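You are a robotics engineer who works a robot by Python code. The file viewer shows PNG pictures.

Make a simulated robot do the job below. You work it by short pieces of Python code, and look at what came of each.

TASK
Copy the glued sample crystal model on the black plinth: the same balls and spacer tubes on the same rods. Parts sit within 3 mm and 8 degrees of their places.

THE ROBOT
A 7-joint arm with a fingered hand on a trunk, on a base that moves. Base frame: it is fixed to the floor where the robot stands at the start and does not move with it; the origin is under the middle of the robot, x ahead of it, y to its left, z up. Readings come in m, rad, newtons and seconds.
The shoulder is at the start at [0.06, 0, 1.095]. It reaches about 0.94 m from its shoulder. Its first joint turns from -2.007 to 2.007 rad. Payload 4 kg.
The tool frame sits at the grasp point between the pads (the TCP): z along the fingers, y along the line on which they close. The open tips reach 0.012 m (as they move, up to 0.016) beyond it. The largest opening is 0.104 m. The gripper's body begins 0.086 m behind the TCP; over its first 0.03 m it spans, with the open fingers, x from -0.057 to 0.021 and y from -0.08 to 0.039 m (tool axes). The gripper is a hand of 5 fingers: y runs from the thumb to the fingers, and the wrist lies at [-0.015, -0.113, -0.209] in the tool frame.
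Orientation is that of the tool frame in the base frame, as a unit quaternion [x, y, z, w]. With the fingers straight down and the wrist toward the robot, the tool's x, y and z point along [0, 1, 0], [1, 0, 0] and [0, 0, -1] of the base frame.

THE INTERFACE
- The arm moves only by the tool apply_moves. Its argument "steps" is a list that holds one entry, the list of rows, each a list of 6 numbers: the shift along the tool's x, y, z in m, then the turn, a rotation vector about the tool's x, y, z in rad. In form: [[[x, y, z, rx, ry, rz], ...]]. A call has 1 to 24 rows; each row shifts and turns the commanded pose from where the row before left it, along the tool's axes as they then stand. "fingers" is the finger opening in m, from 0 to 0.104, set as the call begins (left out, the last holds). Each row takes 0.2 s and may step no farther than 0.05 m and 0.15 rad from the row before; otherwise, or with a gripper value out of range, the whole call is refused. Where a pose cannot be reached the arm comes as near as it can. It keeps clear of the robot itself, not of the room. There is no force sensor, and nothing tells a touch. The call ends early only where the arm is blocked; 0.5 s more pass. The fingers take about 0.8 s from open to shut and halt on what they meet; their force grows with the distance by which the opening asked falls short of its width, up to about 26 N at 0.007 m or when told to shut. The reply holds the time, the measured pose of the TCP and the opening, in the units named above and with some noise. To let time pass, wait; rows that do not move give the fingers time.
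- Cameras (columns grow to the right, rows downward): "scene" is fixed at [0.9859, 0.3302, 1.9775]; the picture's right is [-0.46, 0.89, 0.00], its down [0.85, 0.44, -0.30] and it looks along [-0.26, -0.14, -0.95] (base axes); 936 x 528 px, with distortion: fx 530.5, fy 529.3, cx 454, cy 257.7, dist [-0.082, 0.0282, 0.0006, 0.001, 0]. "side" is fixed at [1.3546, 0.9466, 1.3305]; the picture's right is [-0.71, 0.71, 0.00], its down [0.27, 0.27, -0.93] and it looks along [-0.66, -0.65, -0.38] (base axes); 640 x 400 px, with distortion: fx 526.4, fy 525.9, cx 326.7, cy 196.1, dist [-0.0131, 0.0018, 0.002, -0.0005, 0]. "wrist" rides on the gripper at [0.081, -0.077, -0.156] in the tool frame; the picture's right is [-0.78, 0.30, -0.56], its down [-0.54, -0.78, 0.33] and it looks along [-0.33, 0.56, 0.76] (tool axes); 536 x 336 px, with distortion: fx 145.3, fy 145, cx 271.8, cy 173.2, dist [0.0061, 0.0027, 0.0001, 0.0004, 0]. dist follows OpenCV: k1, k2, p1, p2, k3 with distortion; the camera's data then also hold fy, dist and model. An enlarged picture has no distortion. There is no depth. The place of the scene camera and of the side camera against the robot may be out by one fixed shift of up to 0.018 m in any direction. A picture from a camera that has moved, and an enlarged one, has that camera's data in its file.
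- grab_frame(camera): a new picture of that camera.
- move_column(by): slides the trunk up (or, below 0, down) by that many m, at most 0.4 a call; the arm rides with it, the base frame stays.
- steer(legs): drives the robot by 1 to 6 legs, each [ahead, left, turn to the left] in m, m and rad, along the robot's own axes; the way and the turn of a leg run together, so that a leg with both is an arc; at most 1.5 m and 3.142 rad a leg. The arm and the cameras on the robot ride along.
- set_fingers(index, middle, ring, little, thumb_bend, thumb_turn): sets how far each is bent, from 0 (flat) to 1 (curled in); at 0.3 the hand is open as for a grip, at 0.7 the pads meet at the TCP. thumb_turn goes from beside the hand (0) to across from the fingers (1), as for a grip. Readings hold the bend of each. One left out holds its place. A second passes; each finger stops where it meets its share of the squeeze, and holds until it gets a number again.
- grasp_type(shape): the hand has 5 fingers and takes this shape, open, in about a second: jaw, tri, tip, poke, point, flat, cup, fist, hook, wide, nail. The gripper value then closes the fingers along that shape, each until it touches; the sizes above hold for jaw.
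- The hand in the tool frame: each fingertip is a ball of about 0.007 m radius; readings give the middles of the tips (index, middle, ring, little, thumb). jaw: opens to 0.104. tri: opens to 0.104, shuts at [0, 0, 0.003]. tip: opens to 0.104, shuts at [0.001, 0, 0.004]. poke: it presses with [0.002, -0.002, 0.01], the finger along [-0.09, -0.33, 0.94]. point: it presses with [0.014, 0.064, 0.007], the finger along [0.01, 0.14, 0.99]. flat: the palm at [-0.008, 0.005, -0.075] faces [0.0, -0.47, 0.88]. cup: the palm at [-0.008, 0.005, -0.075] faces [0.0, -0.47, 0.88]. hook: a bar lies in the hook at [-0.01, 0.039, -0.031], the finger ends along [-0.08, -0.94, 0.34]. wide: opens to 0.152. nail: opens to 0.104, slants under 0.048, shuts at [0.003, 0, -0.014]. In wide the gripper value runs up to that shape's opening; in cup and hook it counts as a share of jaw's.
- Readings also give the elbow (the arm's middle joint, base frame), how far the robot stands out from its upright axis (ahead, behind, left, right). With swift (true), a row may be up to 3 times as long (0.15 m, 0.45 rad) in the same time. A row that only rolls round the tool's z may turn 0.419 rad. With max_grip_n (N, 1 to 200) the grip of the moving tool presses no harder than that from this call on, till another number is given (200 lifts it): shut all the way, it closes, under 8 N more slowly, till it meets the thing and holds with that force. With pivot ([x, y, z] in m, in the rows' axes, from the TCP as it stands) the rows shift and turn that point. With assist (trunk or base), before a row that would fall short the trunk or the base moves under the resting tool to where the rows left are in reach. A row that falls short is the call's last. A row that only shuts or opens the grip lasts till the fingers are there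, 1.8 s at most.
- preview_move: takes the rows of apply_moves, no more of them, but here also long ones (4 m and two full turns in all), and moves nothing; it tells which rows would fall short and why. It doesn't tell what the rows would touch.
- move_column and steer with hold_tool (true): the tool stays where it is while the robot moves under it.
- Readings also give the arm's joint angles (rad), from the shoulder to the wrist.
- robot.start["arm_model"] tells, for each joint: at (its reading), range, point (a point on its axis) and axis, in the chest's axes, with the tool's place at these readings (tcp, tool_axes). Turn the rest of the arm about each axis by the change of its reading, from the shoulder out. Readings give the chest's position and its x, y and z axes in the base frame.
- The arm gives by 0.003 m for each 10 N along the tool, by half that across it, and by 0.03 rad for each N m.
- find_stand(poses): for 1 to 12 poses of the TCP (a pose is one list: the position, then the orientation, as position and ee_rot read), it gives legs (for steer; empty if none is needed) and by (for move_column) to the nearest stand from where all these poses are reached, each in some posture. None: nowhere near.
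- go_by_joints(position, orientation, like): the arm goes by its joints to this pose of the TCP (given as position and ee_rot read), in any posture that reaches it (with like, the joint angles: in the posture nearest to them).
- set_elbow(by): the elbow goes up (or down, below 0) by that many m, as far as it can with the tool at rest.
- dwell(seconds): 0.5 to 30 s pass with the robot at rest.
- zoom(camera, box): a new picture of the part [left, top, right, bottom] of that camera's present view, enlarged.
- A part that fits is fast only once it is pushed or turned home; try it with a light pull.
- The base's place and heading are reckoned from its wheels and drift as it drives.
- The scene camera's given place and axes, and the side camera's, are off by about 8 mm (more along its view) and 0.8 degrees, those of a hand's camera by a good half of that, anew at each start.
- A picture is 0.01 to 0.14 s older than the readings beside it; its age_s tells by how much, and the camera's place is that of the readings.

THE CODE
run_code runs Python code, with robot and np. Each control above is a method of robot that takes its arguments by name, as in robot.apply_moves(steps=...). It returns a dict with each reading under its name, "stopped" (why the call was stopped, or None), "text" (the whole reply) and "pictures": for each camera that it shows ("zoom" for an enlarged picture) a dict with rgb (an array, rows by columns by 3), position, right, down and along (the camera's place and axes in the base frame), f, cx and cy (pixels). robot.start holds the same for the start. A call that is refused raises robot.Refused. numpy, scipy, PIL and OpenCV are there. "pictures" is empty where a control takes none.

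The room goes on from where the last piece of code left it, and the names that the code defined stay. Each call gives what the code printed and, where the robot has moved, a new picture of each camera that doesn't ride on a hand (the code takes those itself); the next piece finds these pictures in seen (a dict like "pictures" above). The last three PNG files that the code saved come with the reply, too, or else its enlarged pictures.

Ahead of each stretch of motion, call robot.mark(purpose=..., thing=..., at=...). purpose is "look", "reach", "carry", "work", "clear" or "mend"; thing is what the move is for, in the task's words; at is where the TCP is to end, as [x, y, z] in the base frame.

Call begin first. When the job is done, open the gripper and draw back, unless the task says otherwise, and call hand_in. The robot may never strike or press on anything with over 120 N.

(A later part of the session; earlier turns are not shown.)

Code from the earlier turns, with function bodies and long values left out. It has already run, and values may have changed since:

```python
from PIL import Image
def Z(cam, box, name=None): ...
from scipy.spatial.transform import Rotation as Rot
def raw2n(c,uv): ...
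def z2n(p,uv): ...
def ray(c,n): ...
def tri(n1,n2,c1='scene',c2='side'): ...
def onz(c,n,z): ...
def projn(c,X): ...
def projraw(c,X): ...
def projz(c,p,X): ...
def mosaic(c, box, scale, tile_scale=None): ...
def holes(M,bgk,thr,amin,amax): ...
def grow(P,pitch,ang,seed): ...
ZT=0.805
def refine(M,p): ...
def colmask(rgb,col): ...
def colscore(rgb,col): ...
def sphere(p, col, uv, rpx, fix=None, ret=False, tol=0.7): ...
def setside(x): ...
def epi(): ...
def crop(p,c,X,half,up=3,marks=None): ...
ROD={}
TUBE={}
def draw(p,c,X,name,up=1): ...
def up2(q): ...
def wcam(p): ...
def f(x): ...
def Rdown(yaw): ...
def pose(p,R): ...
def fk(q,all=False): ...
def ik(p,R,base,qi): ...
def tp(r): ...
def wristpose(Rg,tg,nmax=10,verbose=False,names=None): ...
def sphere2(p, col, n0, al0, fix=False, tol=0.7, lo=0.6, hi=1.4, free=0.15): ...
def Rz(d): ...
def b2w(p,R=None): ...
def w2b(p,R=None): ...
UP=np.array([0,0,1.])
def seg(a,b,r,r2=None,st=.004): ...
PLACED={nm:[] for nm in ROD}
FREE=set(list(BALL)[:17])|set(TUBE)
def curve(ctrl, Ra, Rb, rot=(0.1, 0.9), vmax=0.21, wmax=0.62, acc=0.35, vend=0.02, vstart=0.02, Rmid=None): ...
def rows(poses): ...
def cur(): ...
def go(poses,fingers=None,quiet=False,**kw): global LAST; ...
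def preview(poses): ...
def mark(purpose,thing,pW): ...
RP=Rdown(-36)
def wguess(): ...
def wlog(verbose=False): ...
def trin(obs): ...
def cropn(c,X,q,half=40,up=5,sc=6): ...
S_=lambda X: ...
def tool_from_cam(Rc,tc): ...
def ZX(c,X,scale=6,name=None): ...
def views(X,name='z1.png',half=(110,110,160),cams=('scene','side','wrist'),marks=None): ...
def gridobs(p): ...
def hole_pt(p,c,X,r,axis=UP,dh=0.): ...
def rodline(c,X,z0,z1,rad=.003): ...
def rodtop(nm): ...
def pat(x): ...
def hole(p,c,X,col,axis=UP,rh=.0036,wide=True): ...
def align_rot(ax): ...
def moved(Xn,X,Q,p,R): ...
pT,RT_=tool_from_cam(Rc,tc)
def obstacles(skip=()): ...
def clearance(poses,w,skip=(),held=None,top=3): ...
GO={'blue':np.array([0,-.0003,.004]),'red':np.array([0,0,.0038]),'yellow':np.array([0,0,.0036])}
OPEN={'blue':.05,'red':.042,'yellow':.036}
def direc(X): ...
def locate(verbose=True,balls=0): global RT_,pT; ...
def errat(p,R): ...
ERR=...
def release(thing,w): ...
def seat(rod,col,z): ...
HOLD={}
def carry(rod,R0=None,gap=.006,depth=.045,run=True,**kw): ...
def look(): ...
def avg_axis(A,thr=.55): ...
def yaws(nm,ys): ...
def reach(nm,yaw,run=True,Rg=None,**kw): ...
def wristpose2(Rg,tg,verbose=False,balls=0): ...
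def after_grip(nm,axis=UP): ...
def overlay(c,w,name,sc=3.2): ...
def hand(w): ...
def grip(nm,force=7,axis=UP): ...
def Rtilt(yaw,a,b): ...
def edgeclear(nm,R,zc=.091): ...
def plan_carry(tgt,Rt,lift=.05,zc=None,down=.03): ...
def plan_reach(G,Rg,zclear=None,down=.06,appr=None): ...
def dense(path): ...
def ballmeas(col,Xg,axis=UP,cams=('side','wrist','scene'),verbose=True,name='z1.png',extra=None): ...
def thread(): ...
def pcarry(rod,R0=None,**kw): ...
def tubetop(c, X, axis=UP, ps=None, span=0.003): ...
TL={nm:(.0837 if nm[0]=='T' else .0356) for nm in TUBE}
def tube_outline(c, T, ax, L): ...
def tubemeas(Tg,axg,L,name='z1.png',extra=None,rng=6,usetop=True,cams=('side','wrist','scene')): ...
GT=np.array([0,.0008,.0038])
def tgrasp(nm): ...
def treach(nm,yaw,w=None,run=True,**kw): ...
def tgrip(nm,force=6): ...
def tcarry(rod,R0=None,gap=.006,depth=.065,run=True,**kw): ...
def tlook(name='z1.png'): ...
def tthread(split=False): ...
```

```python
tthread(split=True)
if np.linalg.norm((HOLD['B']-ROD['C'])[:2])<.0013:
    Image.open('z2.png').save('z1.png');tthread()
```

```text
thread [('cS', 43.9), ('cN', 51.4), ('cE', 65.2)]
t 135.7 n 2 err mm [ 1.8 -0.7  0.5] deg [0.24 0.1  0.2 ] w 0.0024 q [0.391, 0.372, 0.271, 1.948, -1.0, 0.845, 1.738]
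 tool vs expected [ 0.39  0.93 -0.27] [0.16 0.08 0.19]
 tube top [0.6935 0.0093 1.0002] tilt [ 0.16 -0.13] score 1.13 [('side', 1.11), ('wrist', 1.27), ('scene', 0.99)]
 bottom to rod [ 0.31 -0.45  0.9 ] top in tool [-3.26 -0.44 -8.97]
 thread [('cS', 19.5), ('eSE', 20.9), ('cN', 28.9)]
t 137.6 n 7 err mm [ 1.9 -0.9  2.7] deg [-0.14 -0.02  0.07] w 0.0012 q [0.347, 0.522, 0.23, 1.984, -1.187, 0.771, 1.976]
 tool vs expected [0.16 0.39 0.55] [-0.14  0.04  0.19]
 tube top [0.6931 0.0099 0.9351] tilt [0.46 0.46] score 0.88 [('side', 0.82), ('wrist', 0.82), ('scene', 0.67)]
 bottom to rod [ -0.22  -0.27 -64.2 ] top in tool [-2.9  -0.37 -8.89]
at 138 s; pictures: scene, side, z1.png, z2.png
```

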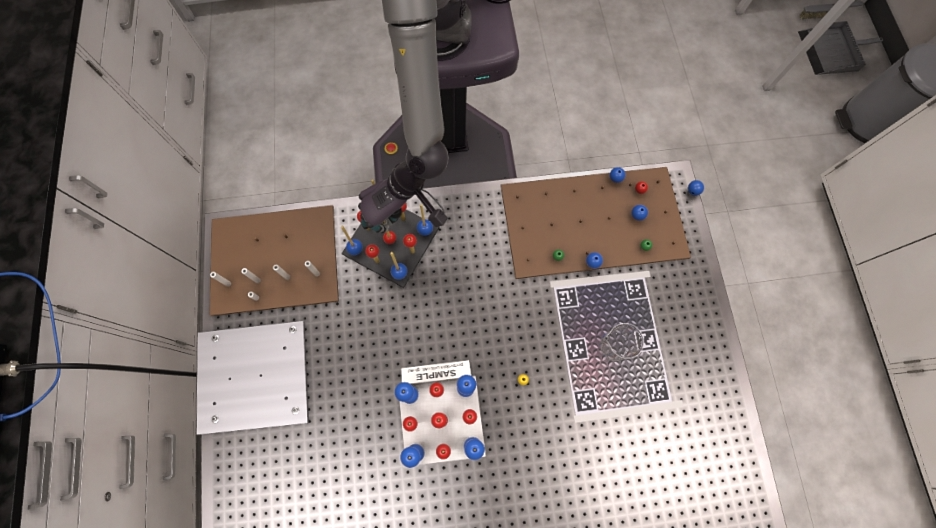

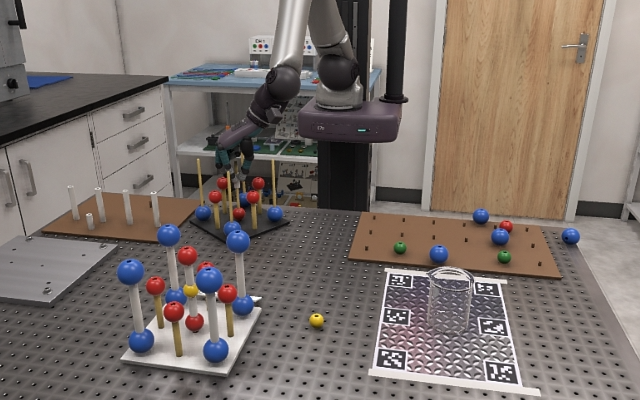

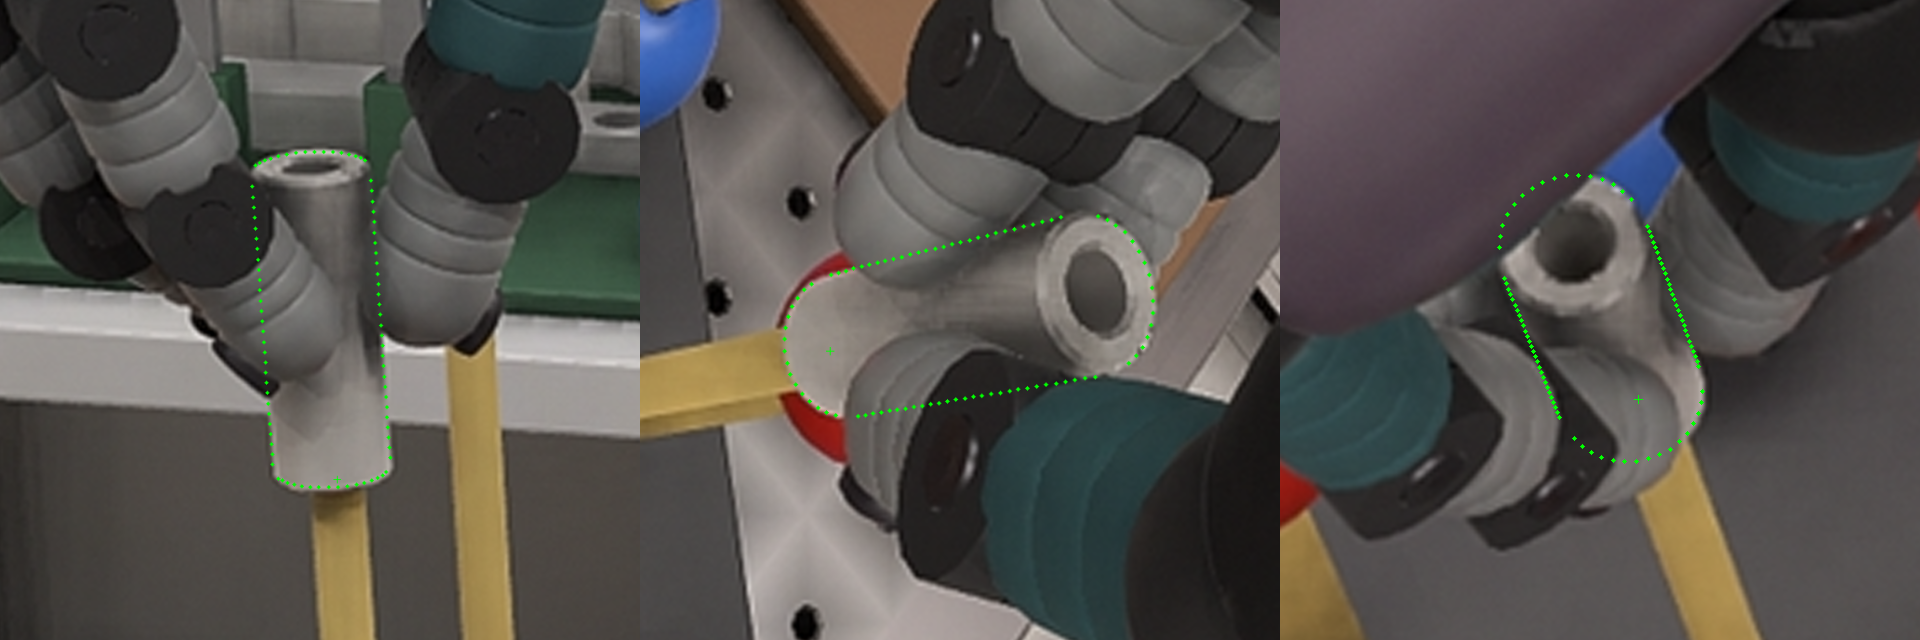

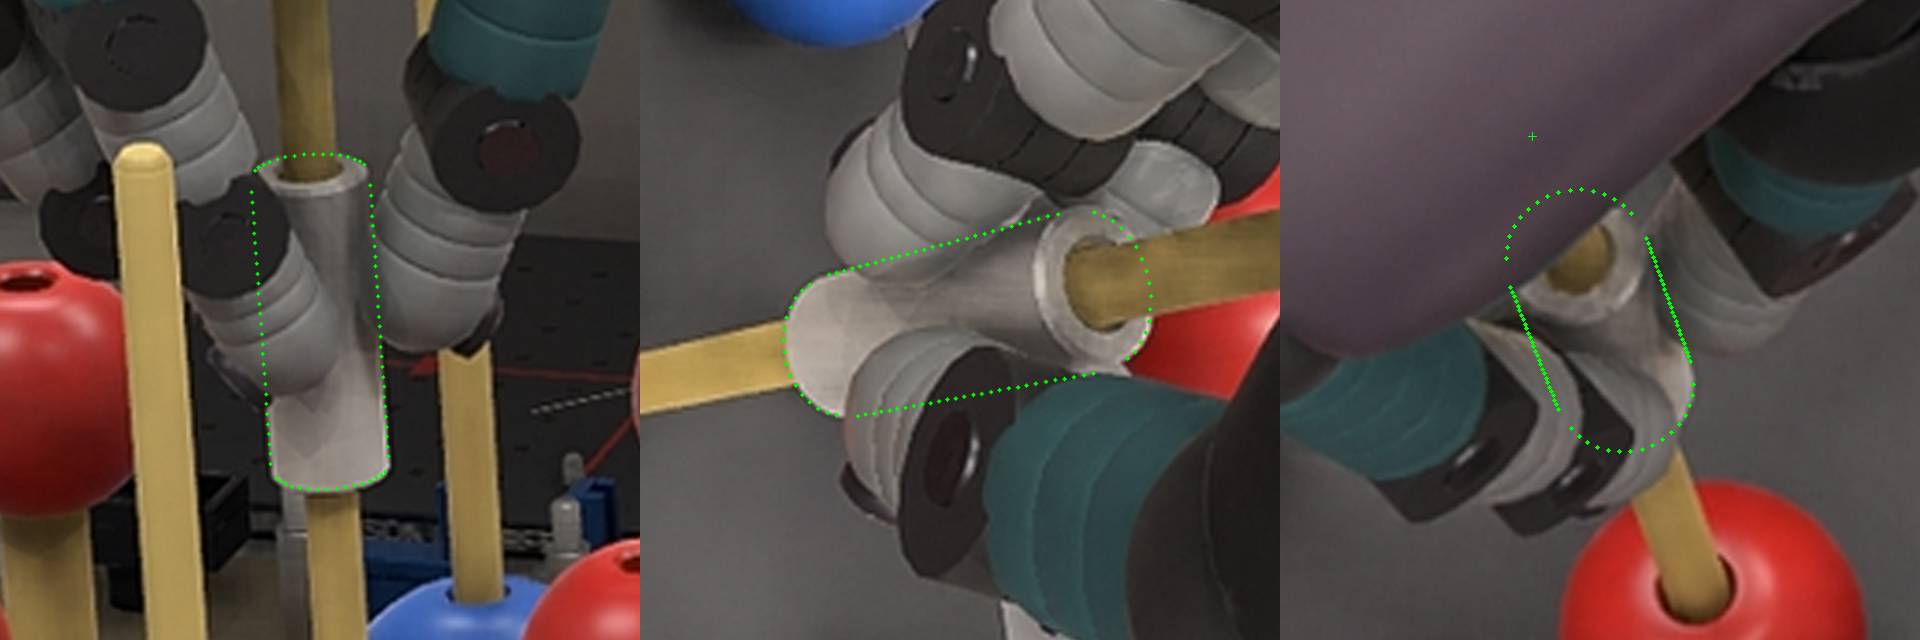

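```python
def tseat(rod,z0,L):
    PLACED[rod].append(('tube',z0+.005,z0+L-.005,.0065));Xg=np.r_[ROD[rod][:2],z0+L]
    Image.fromarray(np.hstack([crop(ZX(c,Xg-[0,0,L/2],4),c,Xg-[0,0,L/2],130,2,[Xg,Xg-[0,0,L]]) for c in('side','scene')])).save('z2.png')
release('spacer tube',OPEN['yellow']);tseat('C',ZT+.042,.0356)
GO['yellow']=np.array([0,.0003,.004])
reach('Y',-5);grip('Y')
```

```text
t 139.1 n 2 err mm [ 1.8 -0.8  2.6] deg [-0.13 -0.01  0.32] w 0.0359 q [0.346, 0.522, 0.23, 1.984, -1.187, 0.771, 1.976]
reach Y 18 [('table', 2.7), ('Y', 5.8), ('C', 11.6), ('cS', 19.2)]
t 143.9 n 18 err mm [ 0.7 -1.5  3. ] deg [-0.16  0.01  0.05] w 0.0359 q [-0.157, 1.524, 0.407, 0.349, -1.059, 1.0, 1.248]
 tool vs expected [-0.51 -0.06  1.32] [-0.2  -0.06  0.02]
 ball in tool [0.11 0.78 5.32]
 side k122 r11.72; wrist k171 r11.74; ball [0.8412 0.4249 0.8156] [0.06 0.06] {'wrist': ([-1.7, 1.7], 0.65), 'scene': ([9.0, -23.5], 0.0)}
t 145.3 n 4 err mm [ 0.6 -1.   2.2] deg [-0.24  0.09  0.05] w 0.015 q [-0.159, 1.534, 0.408, 0.333, -1.056, 1.002, 1.241]
 tips [[0.009, 0.0144, 0.0037], [-0.0089, 0.0157, 0.0041]] [0.0004, -0.0171, 0.0036]
 side k84 r11.72; wrist k148 r11.70; ball [0.8404 0.4249 0.816 ] [0.14 0.14] {'wrist': ([-0.6, 2.9], 0.63), 'scene': ([-17.1, -23.7], 0.01)}
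 moved [-0.79  0.04  0.23] in tool [-0.18 -0.49  2.6 ]
at 145 s; pictures: scene, side, z2.png, z3.png, z1.png
```

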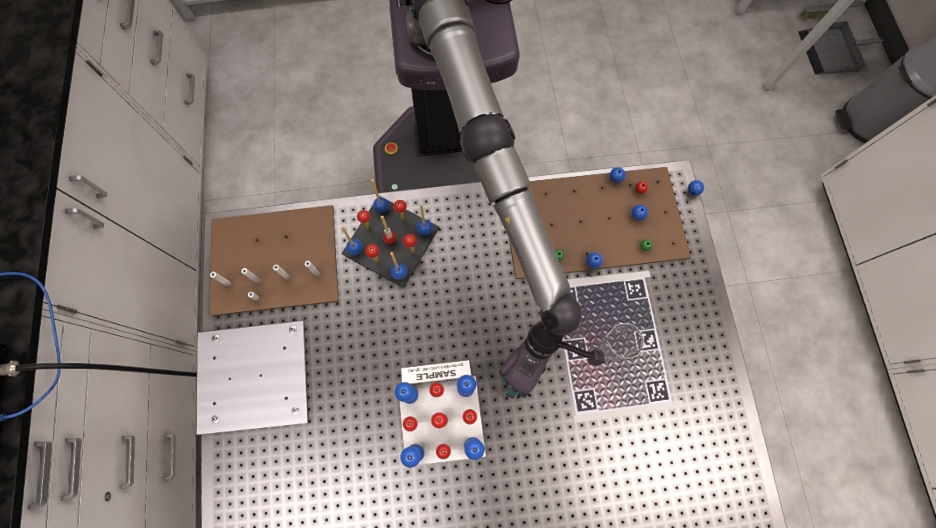

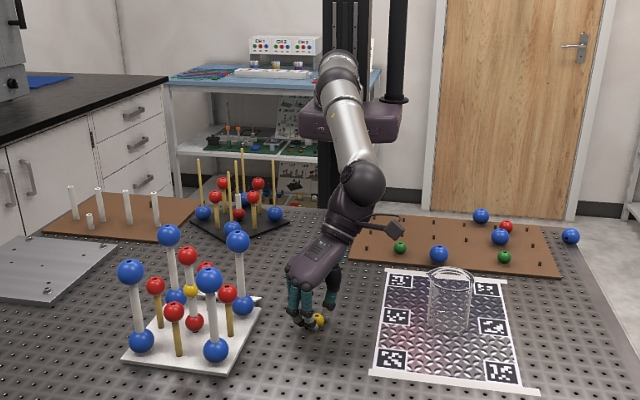

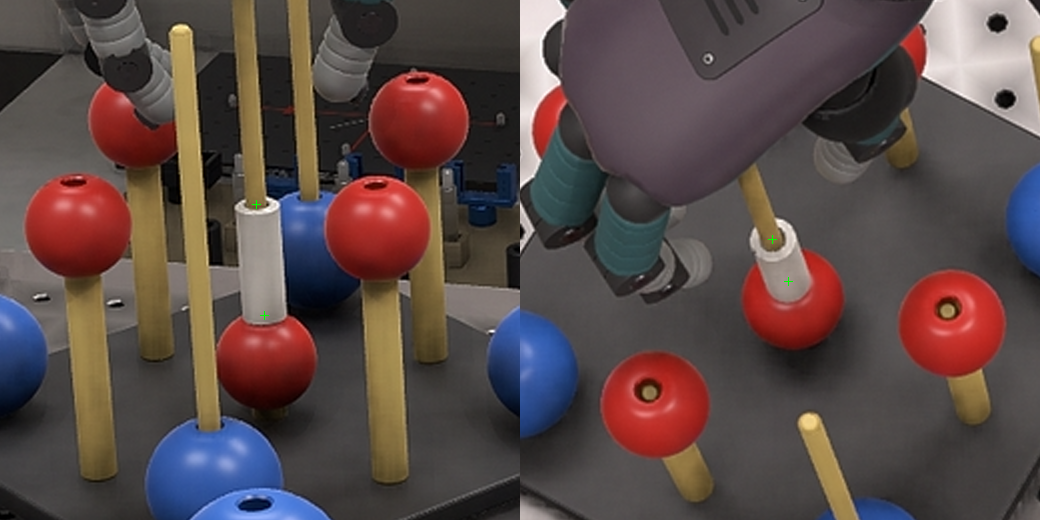

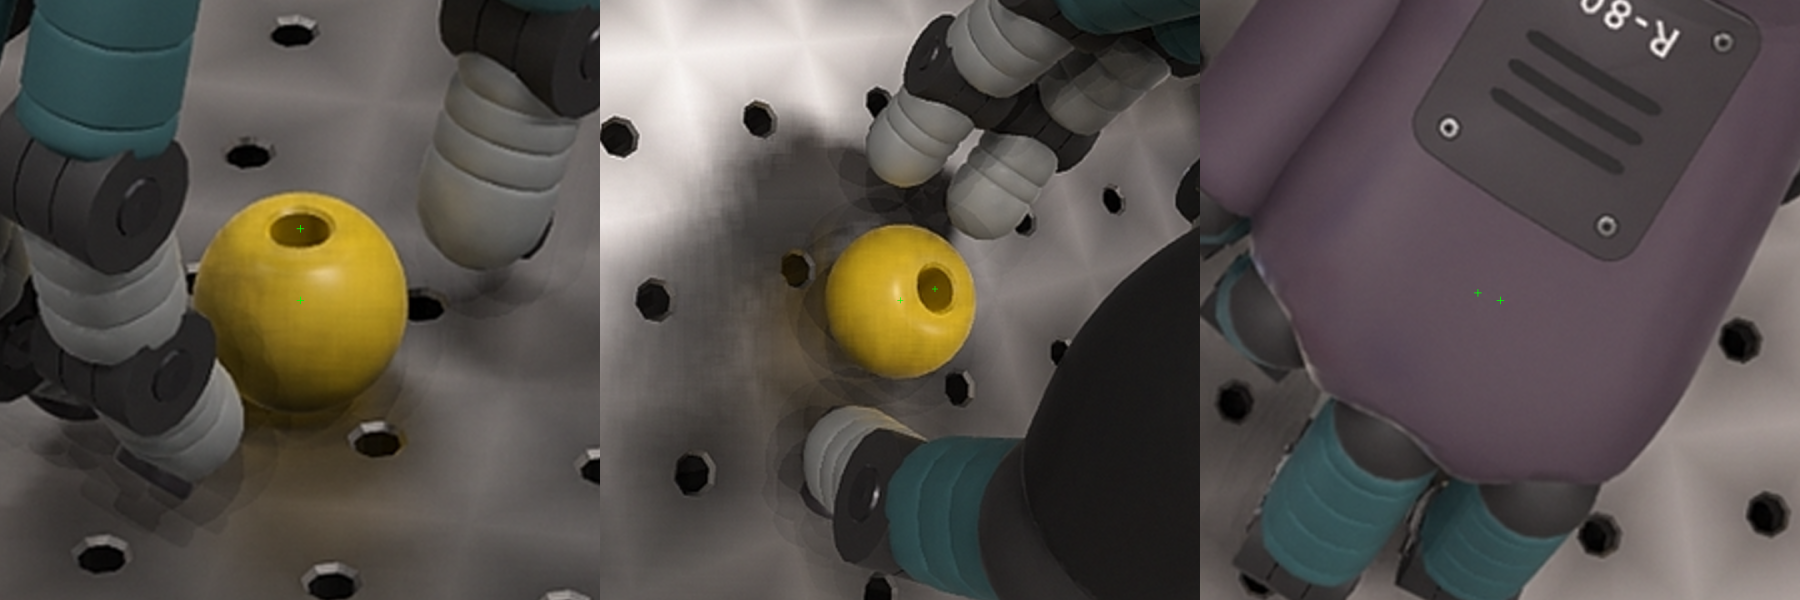

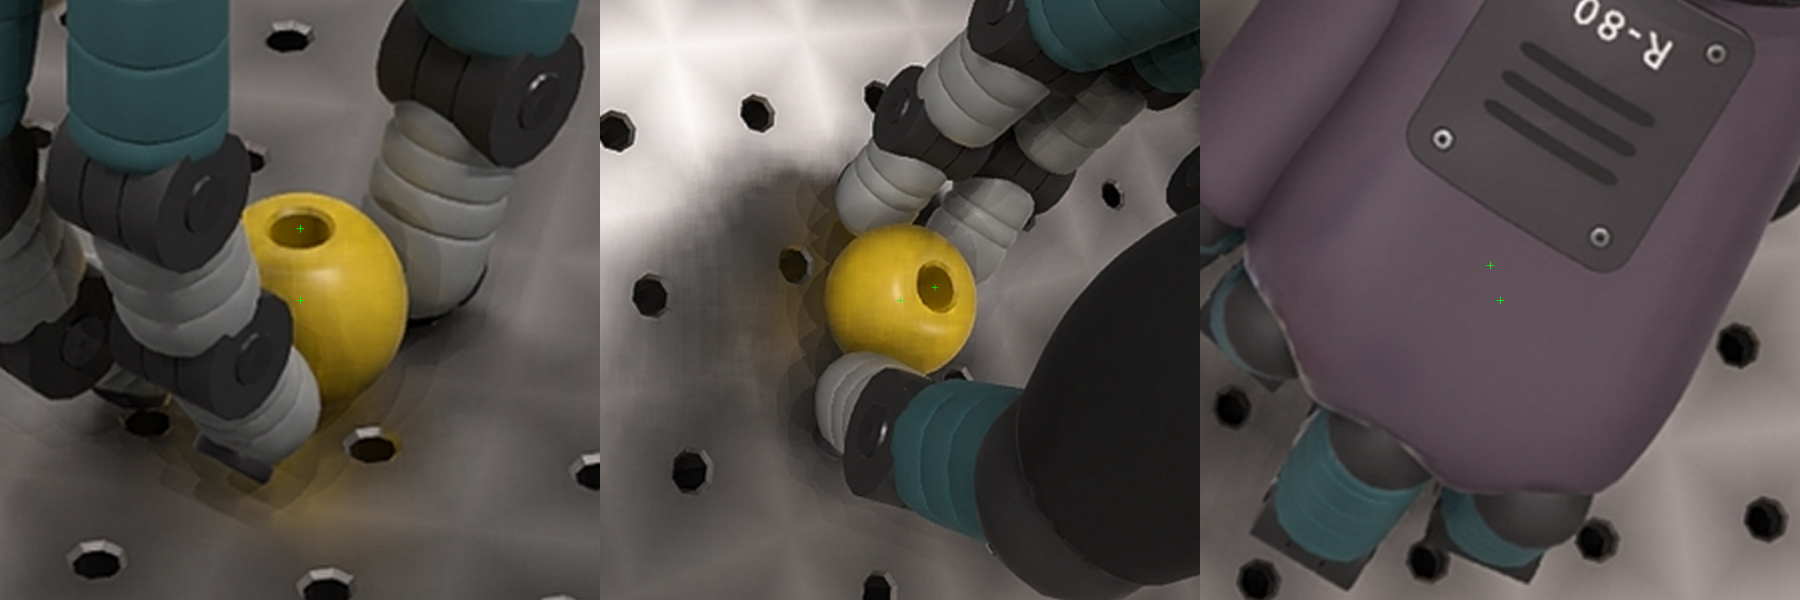

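```python
HOLD['ax']=cur()[1].T@UP
pcarry('C',depth=.042,lift=.08,zc=ROD['cE'][2]+.065)
```

```text
carry C 17 [('C', 3.0), ('table', 22.9), ('sample', 42.3), ('cS', 45.1)] [('cS', 18.2), ('eSE', 22.0), ('eSW', 27.4)]
carry C 17 [('C', 3.0), ('table', 22.9), ('sample', 42.3), ('cS', 45.1)] [('cS', 18.2), ('eSE', 22.0), ('eSW', 27.4)]
t 150.3 n 17 err mm [ 0.8 -0.4  0.9] deg [ 0.15 -0.05  0.39] w 0.0147 q [0.405, 0.349, 0.258, 2.018, -1.077, 0.733, 1.857]
 tool vs expected [ 0.48 -0.12 -1.34] [0.03 0.01 0.33]
 side k135 r11.72; wrist k146 r11.79; scene k141 r11.72; ball [0.6941 0.0095 0.9798] [0.06 0.18 0.14] {'wrist': ([-0.4, 0.8], 0.69), 'scene': ([0.4, 0.5], 0.74)}
 to rod [ 1.06 -0.34 16.06] in tool [-0.01  0.1   2.92]
at 150 s; pictures: scene, side, z1.png
```

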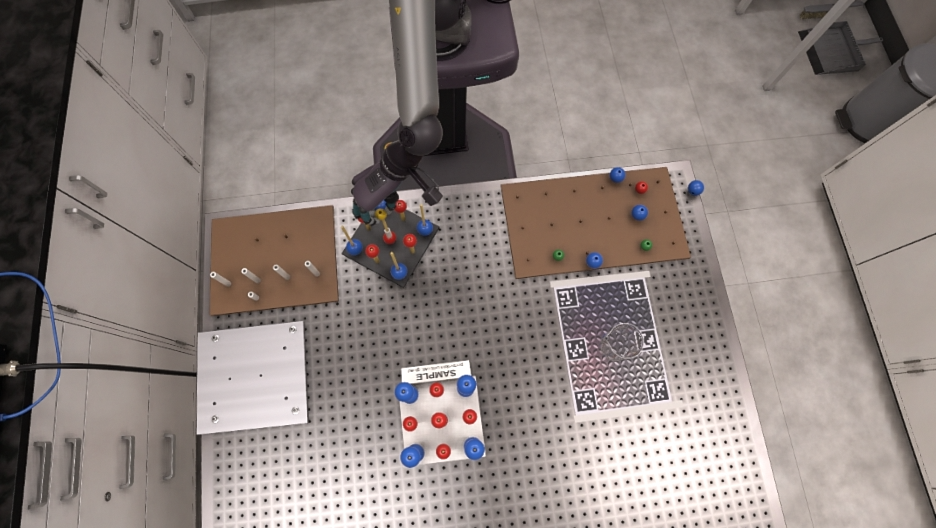

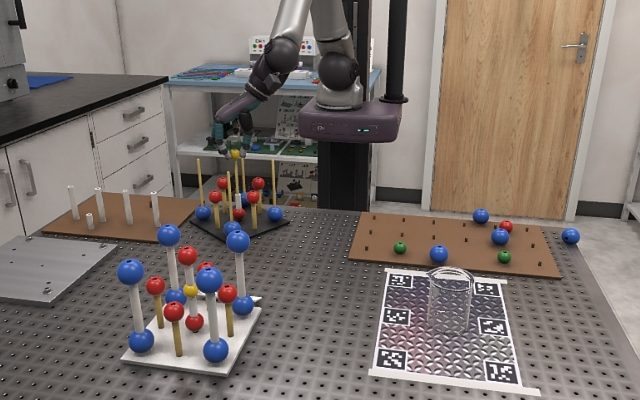

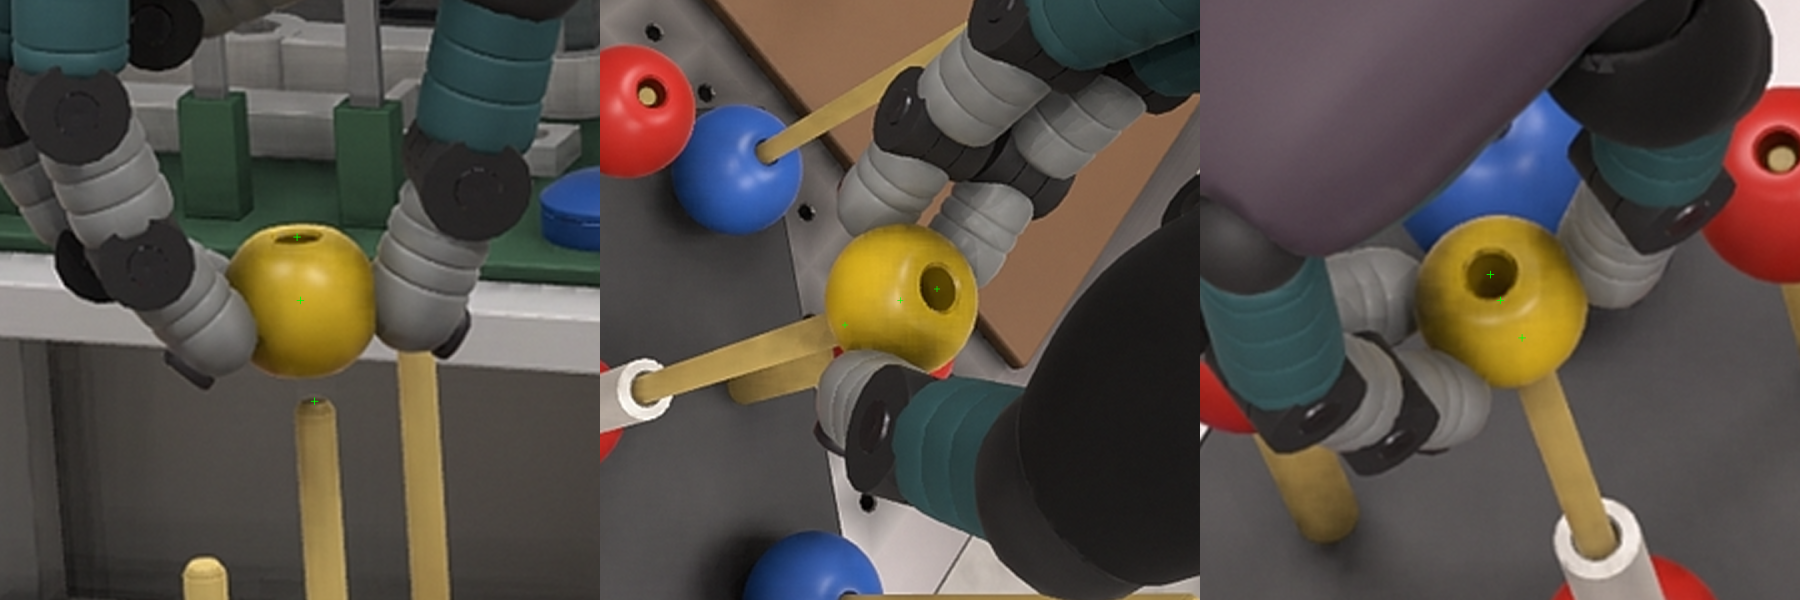

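```python
OPEN['tube']=.032
thread();release('yellow ball',OPEN['tube']);seat('C','yellow',ZT+.088)
GT=np.array([-.0007,.0003,.0038])
T,ax=treach('T1',-25);print((T-TUBE['T1'])*1e3);tgrip('T1')
```

```text
thread [('cS', 18.4), ('eSE', 22.5), ('eSW', 27.4)]
t 152.3 n 8 err mm [ 2.2 -1.2  2.1] deg [-0.12 -0.23 -0.02] w 0.0148 q [0.37, 0.483, 0.22, 2.051, -1.276, 0.668, 2.101]
 threaded: off [-0.04 -0.03  1.66] in tool [0.03 0.16 2.85]
t 153.8 n 2 err mm [ 2.3 -1.1  1.9] deg [-0.12 -0.23 -0.02] w 0.0328 q [0.37, 0.483, 0.22, 2.051, -1.276, 0.668, 2.101]
 seated C yellow [ 0.12 -0.46 -0.14] height 87.9 [0.06 0.06]
reach T1 11 [('T1', 9.0), ('C', 12.5), ('T2', 18.2), ('cS', 19.6)]
t 156.5 n 11 err mm [ 0.7 -1.4 -0. ] deg [0.16 0.38 0.03] w 0.0331 q [0.62, 0.78, 0.077, 1.646, -1.222, 0.335, 1.552]
 tool vs expected [ 0.29 -0.34 -1.2 ] [0.19 0.41 0.13]
 grasp point in tool [-0.52 -0.09  2.59]
 tube top [ 0.844  -0.1018  0.8969] tilt [0.01 0.07] score 1.15 [('side', 0.63), ('wrist', 1.23), ('scene', 1.16)]
[ 0.0905 -0.0509  0.1596]
t 158.7 n 4 err mm [ 1.3 -1.6  1.9] deg [0.   0.41 0.03] w 0.0054 q [0.618, 0.778, 0.077, 1.648, -1.223, 0.337, 1.555]
 tips [[0.0091, 0.0068, 0.0038], [-0.0093, 0.0061, 0.0039]] [0.0008, -0.0128, 0.0034]
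 tube top [ 0.8424 -0.0997  0.8978] tilt [-1.11  1.53] score 1.09 [('side', 0.52), ('wrist', 1.23), ('scene', 1.2)]
 moved [-1.48  2.14  1.07] top in tool [  0.52  -1.75 -12.27]
at 159 s; pictures: scene, side, z2.png, z3.png, z1.png
```

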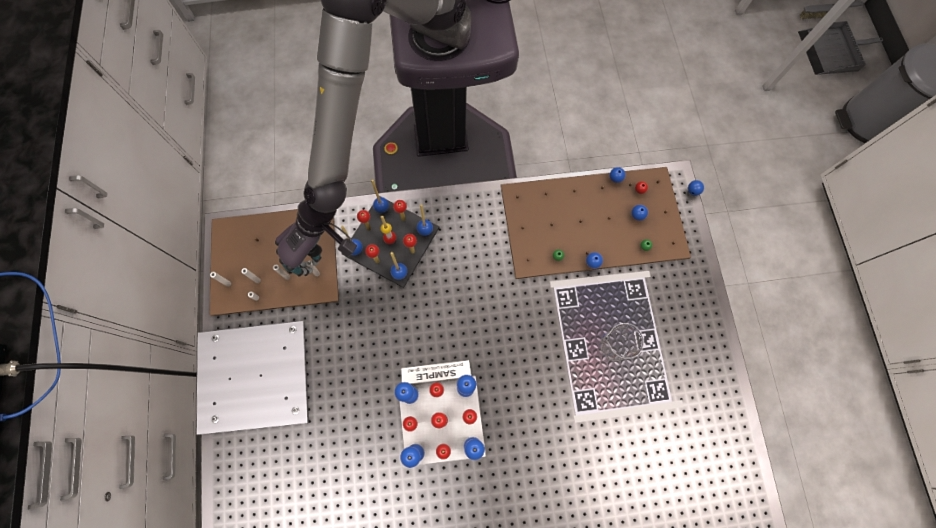

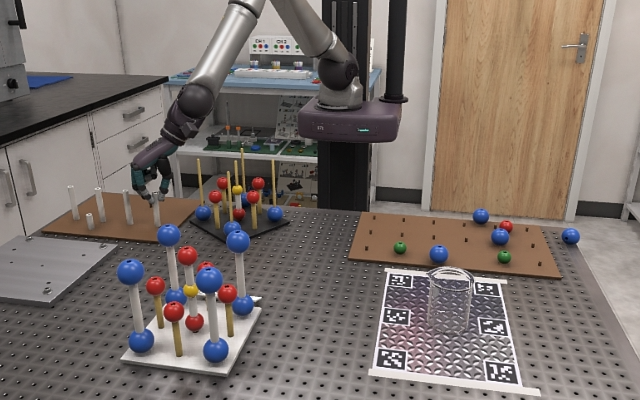

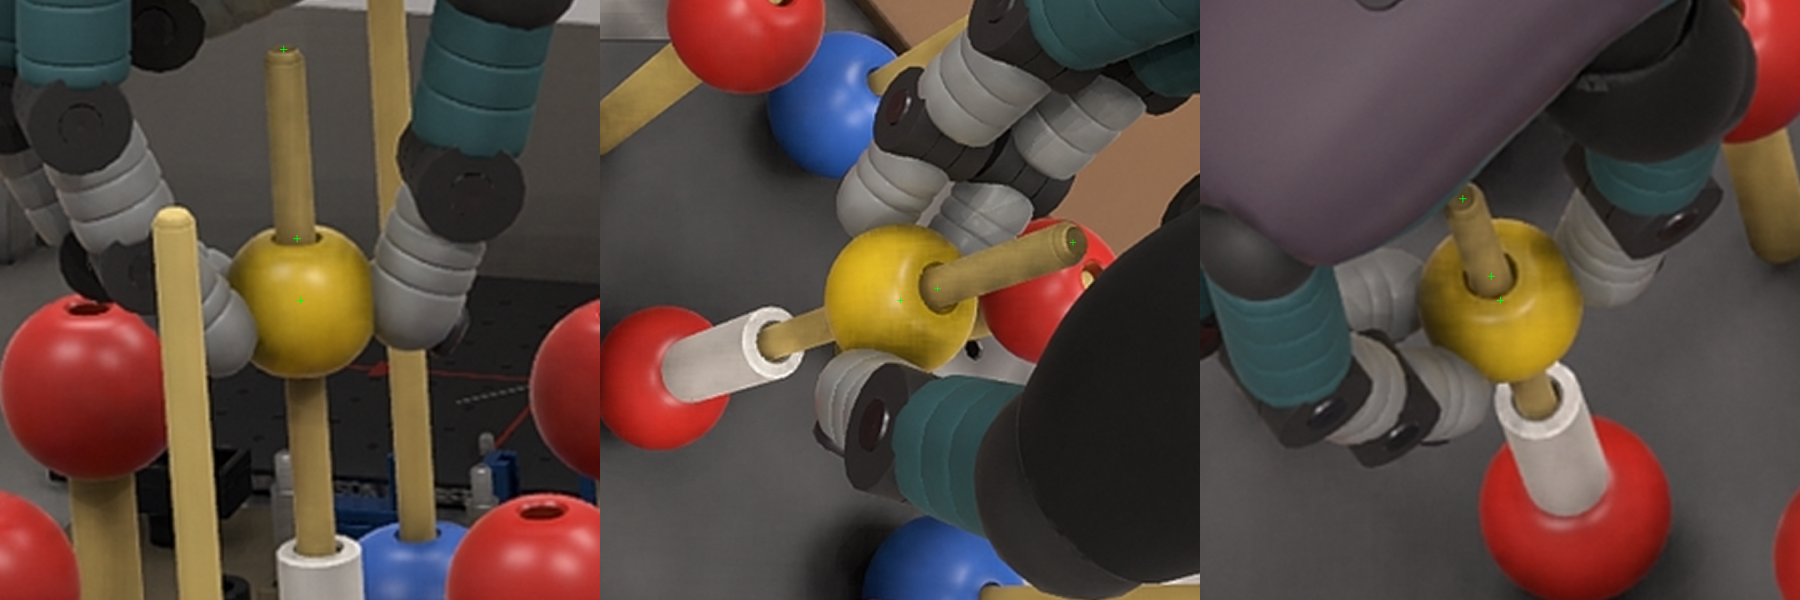

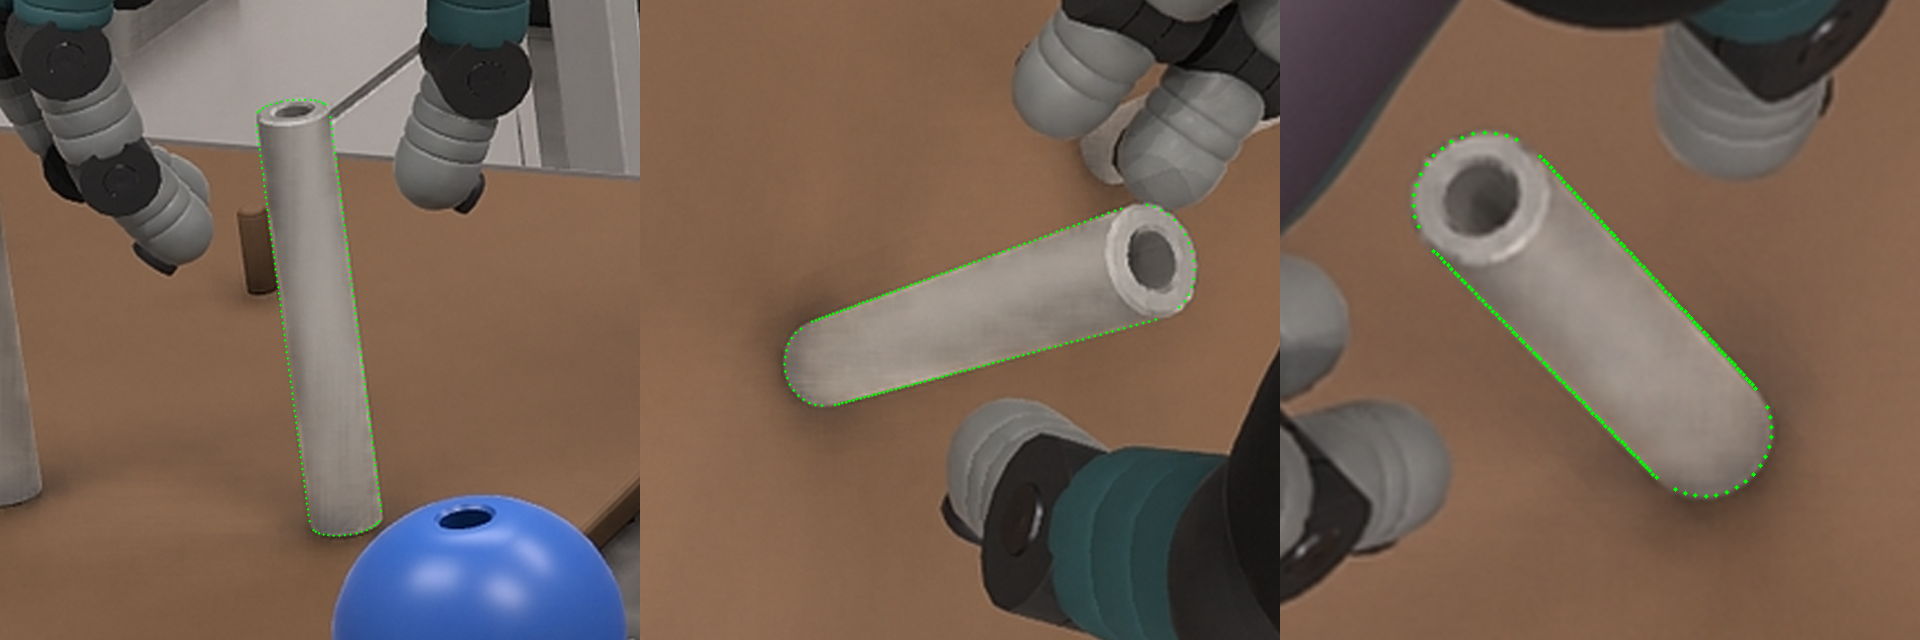

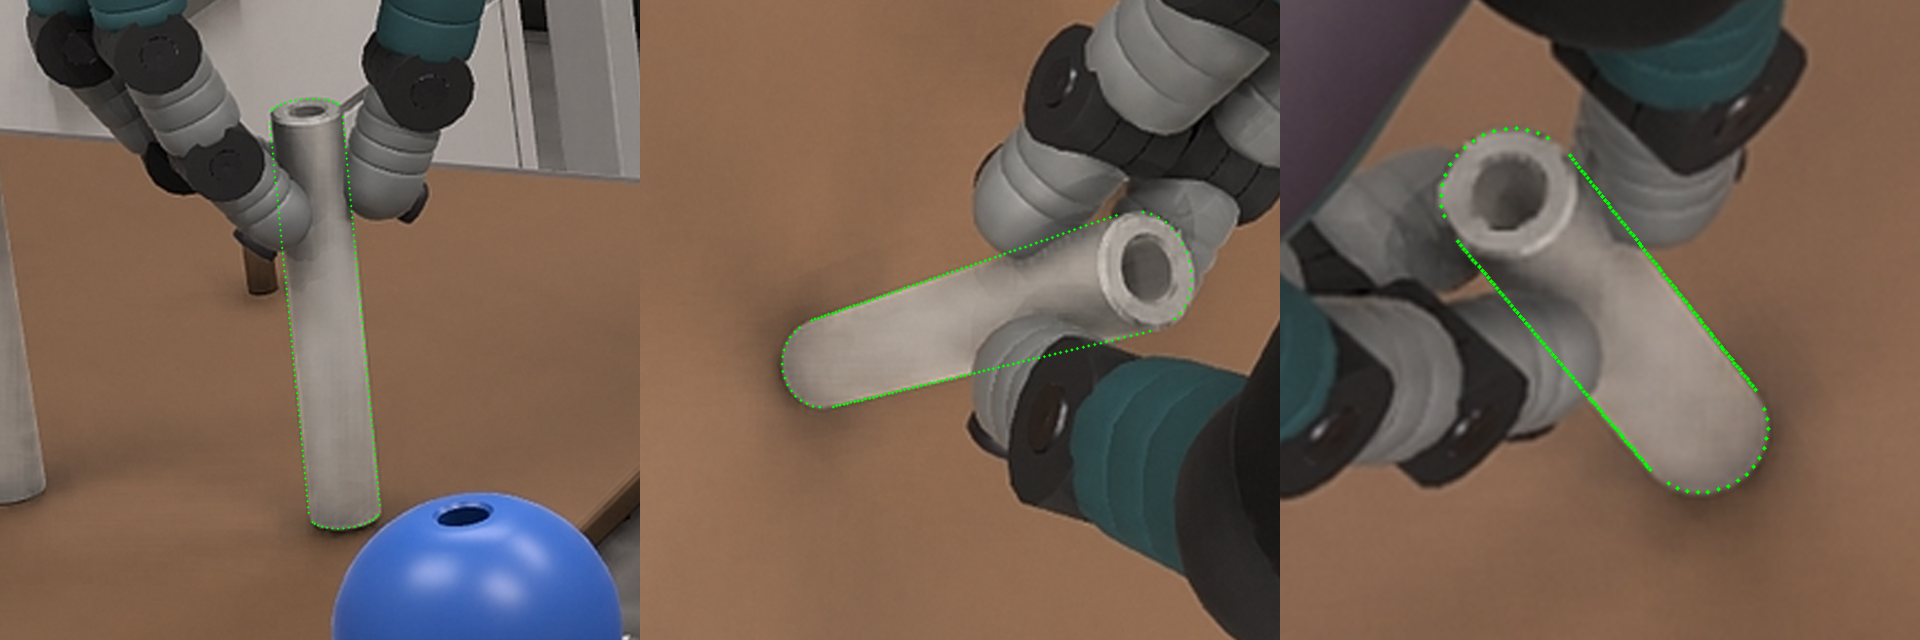

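```python
tcarry('cS',depth=.108,lift=.16,down=.03)
```

```text
carry cS 10 [('cS', 3.0), ('T2', 39.8), ('table', 42.4), ('C', 77.0)] [('eSW', 32.1), ('C', 35.4), ('eSE', 38.9)]
t 161.2 n 10 err mm [ 2.4 -0.8  3.1] deg [-0.13  0.11  0.24] w 0.003 q [0.686, 0.326, 0.346, 1.817, -0.859, 0.752, 1.412]
 tool vs expected [0.77 0.85 0.72] [-0.16  0.24  0.22]
 tube top [ 0.7528 -0.0514  1.0578] tilt [ 0.76 -3.22] score 1.38 [('side', 0.59), ('wrist', 1.17), ('scene', 1.09)]
 bottom to rod [-0.04  4.78  6.29] top in tool [ -0.01  -1.05 -11.74]
at 161 s; pictures: scene, side, z1.png
```

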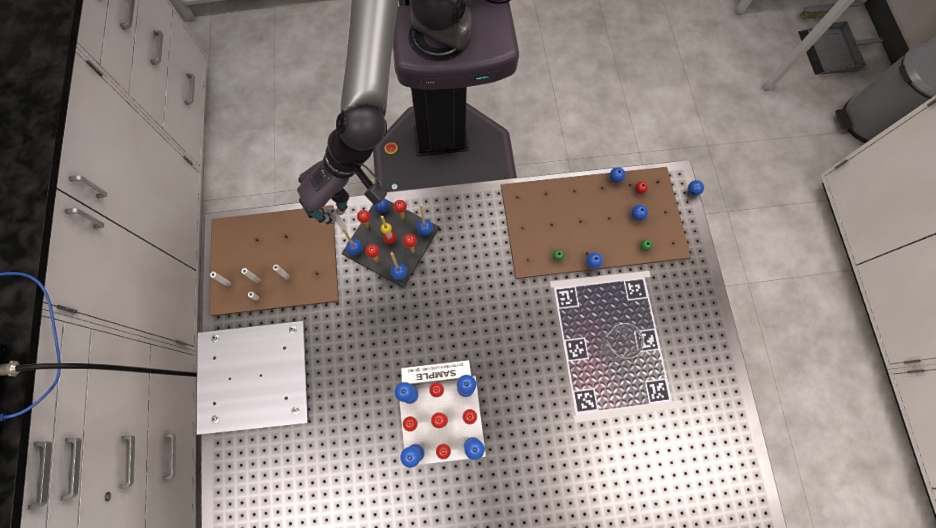

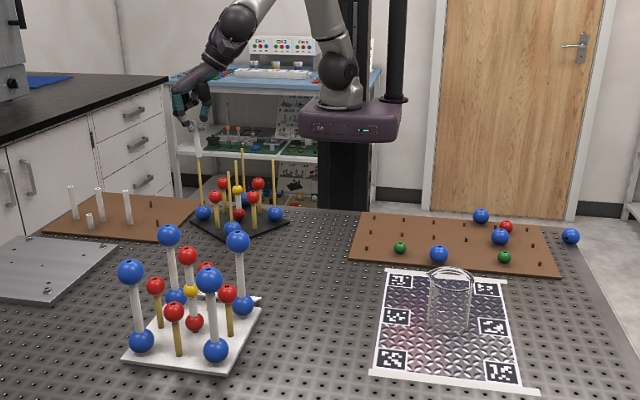

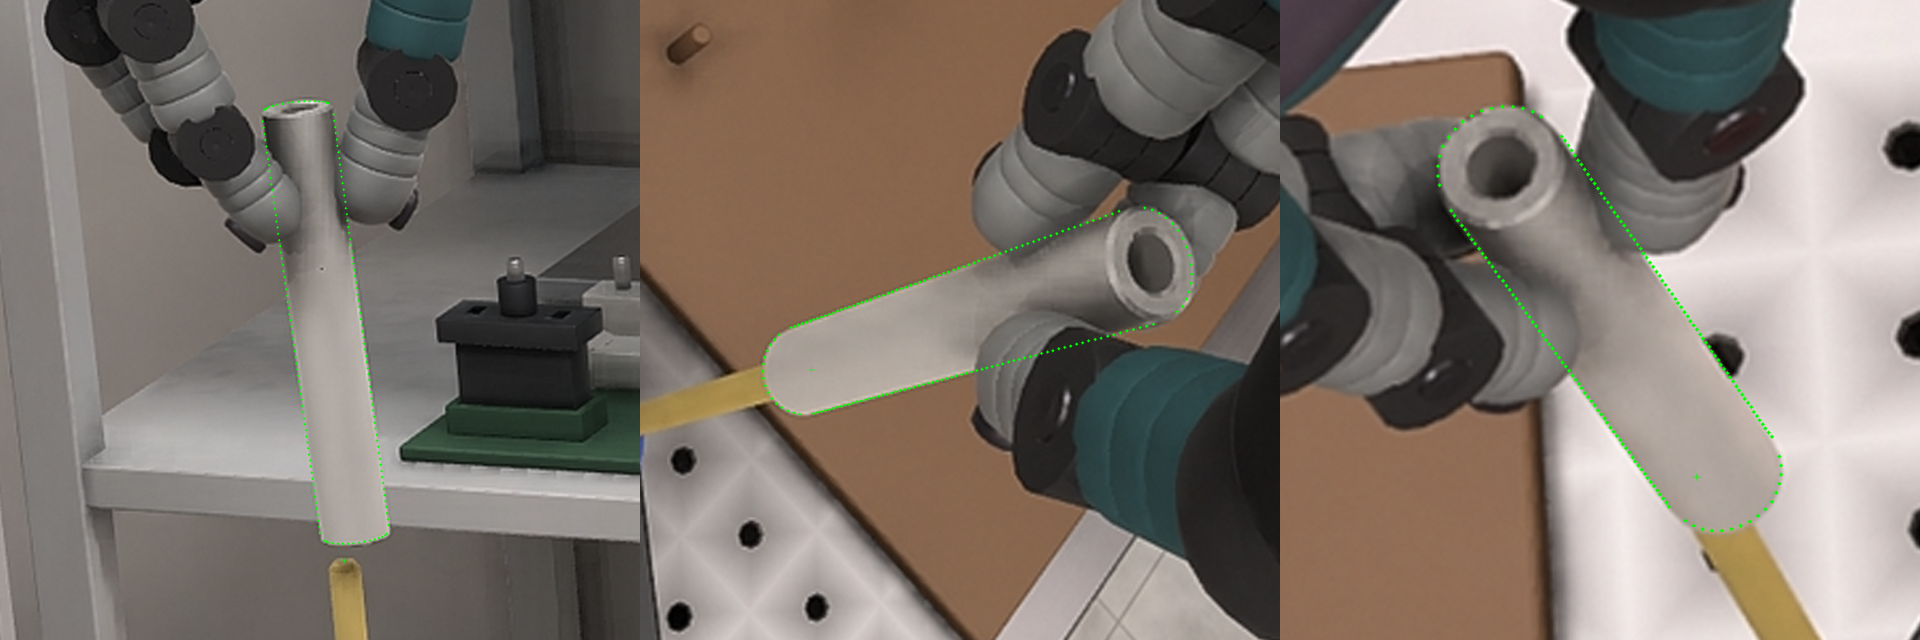

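```python
def tplace():
    rod=HOLD['rod']
    if np.linalg.norm((HOLD['B']-ROD[rod])[:2])>.0025 or HOLD['axw'][2]<np.cos(np.radians(1.5)):
        tthread(split=True);Image.open('z2.png').save('z1.png')
        assert np.linalg.norm((HOLD['B']-ROD[rod])[:2])<.0016
    tthread()
tplace()
```

```text
thread [('C', 84.8), ('cW', 111.4), ('cE', 117.8)]
t 162.0 n 2 err mm [ 1.6 -1.1  1.7] deg [0.12 0.17 0.25] w 0.0043 q [0.639, 0.333, 0.321, 1.838, -0.944, 0.768, 1.489]
 tool vs expected [-0.4   0.12 -0.21] [0.08 0.17 0.2 ]
 tube top [ 0.7519 -0.0516  1.053 ] tilt [1.48 0.84] score 1.31 [('side', 0.61), ('wrist', 1.25), ('scene', 1.16)]
 bottom to rod [-2.07 -1.35  1.37] top in tool [  0.62  -0.54 -12.07]
Traceback (most recent call last):
  File "code66", line 8, in <module>
    tplace()
    ~~~~~~^^
  File "code66", line 6, in tplace
    assert np.linalg.norm((HOLD['B']-ROD[rod])[:2])<.0016
           ^^^^^^^^^^^^^^^^^^^^^^^^^^^^^^^^^^^^^^^^^^^^^^
AssertionError
at 162 s; pictures: scene, side, z2.png, z1.png
```

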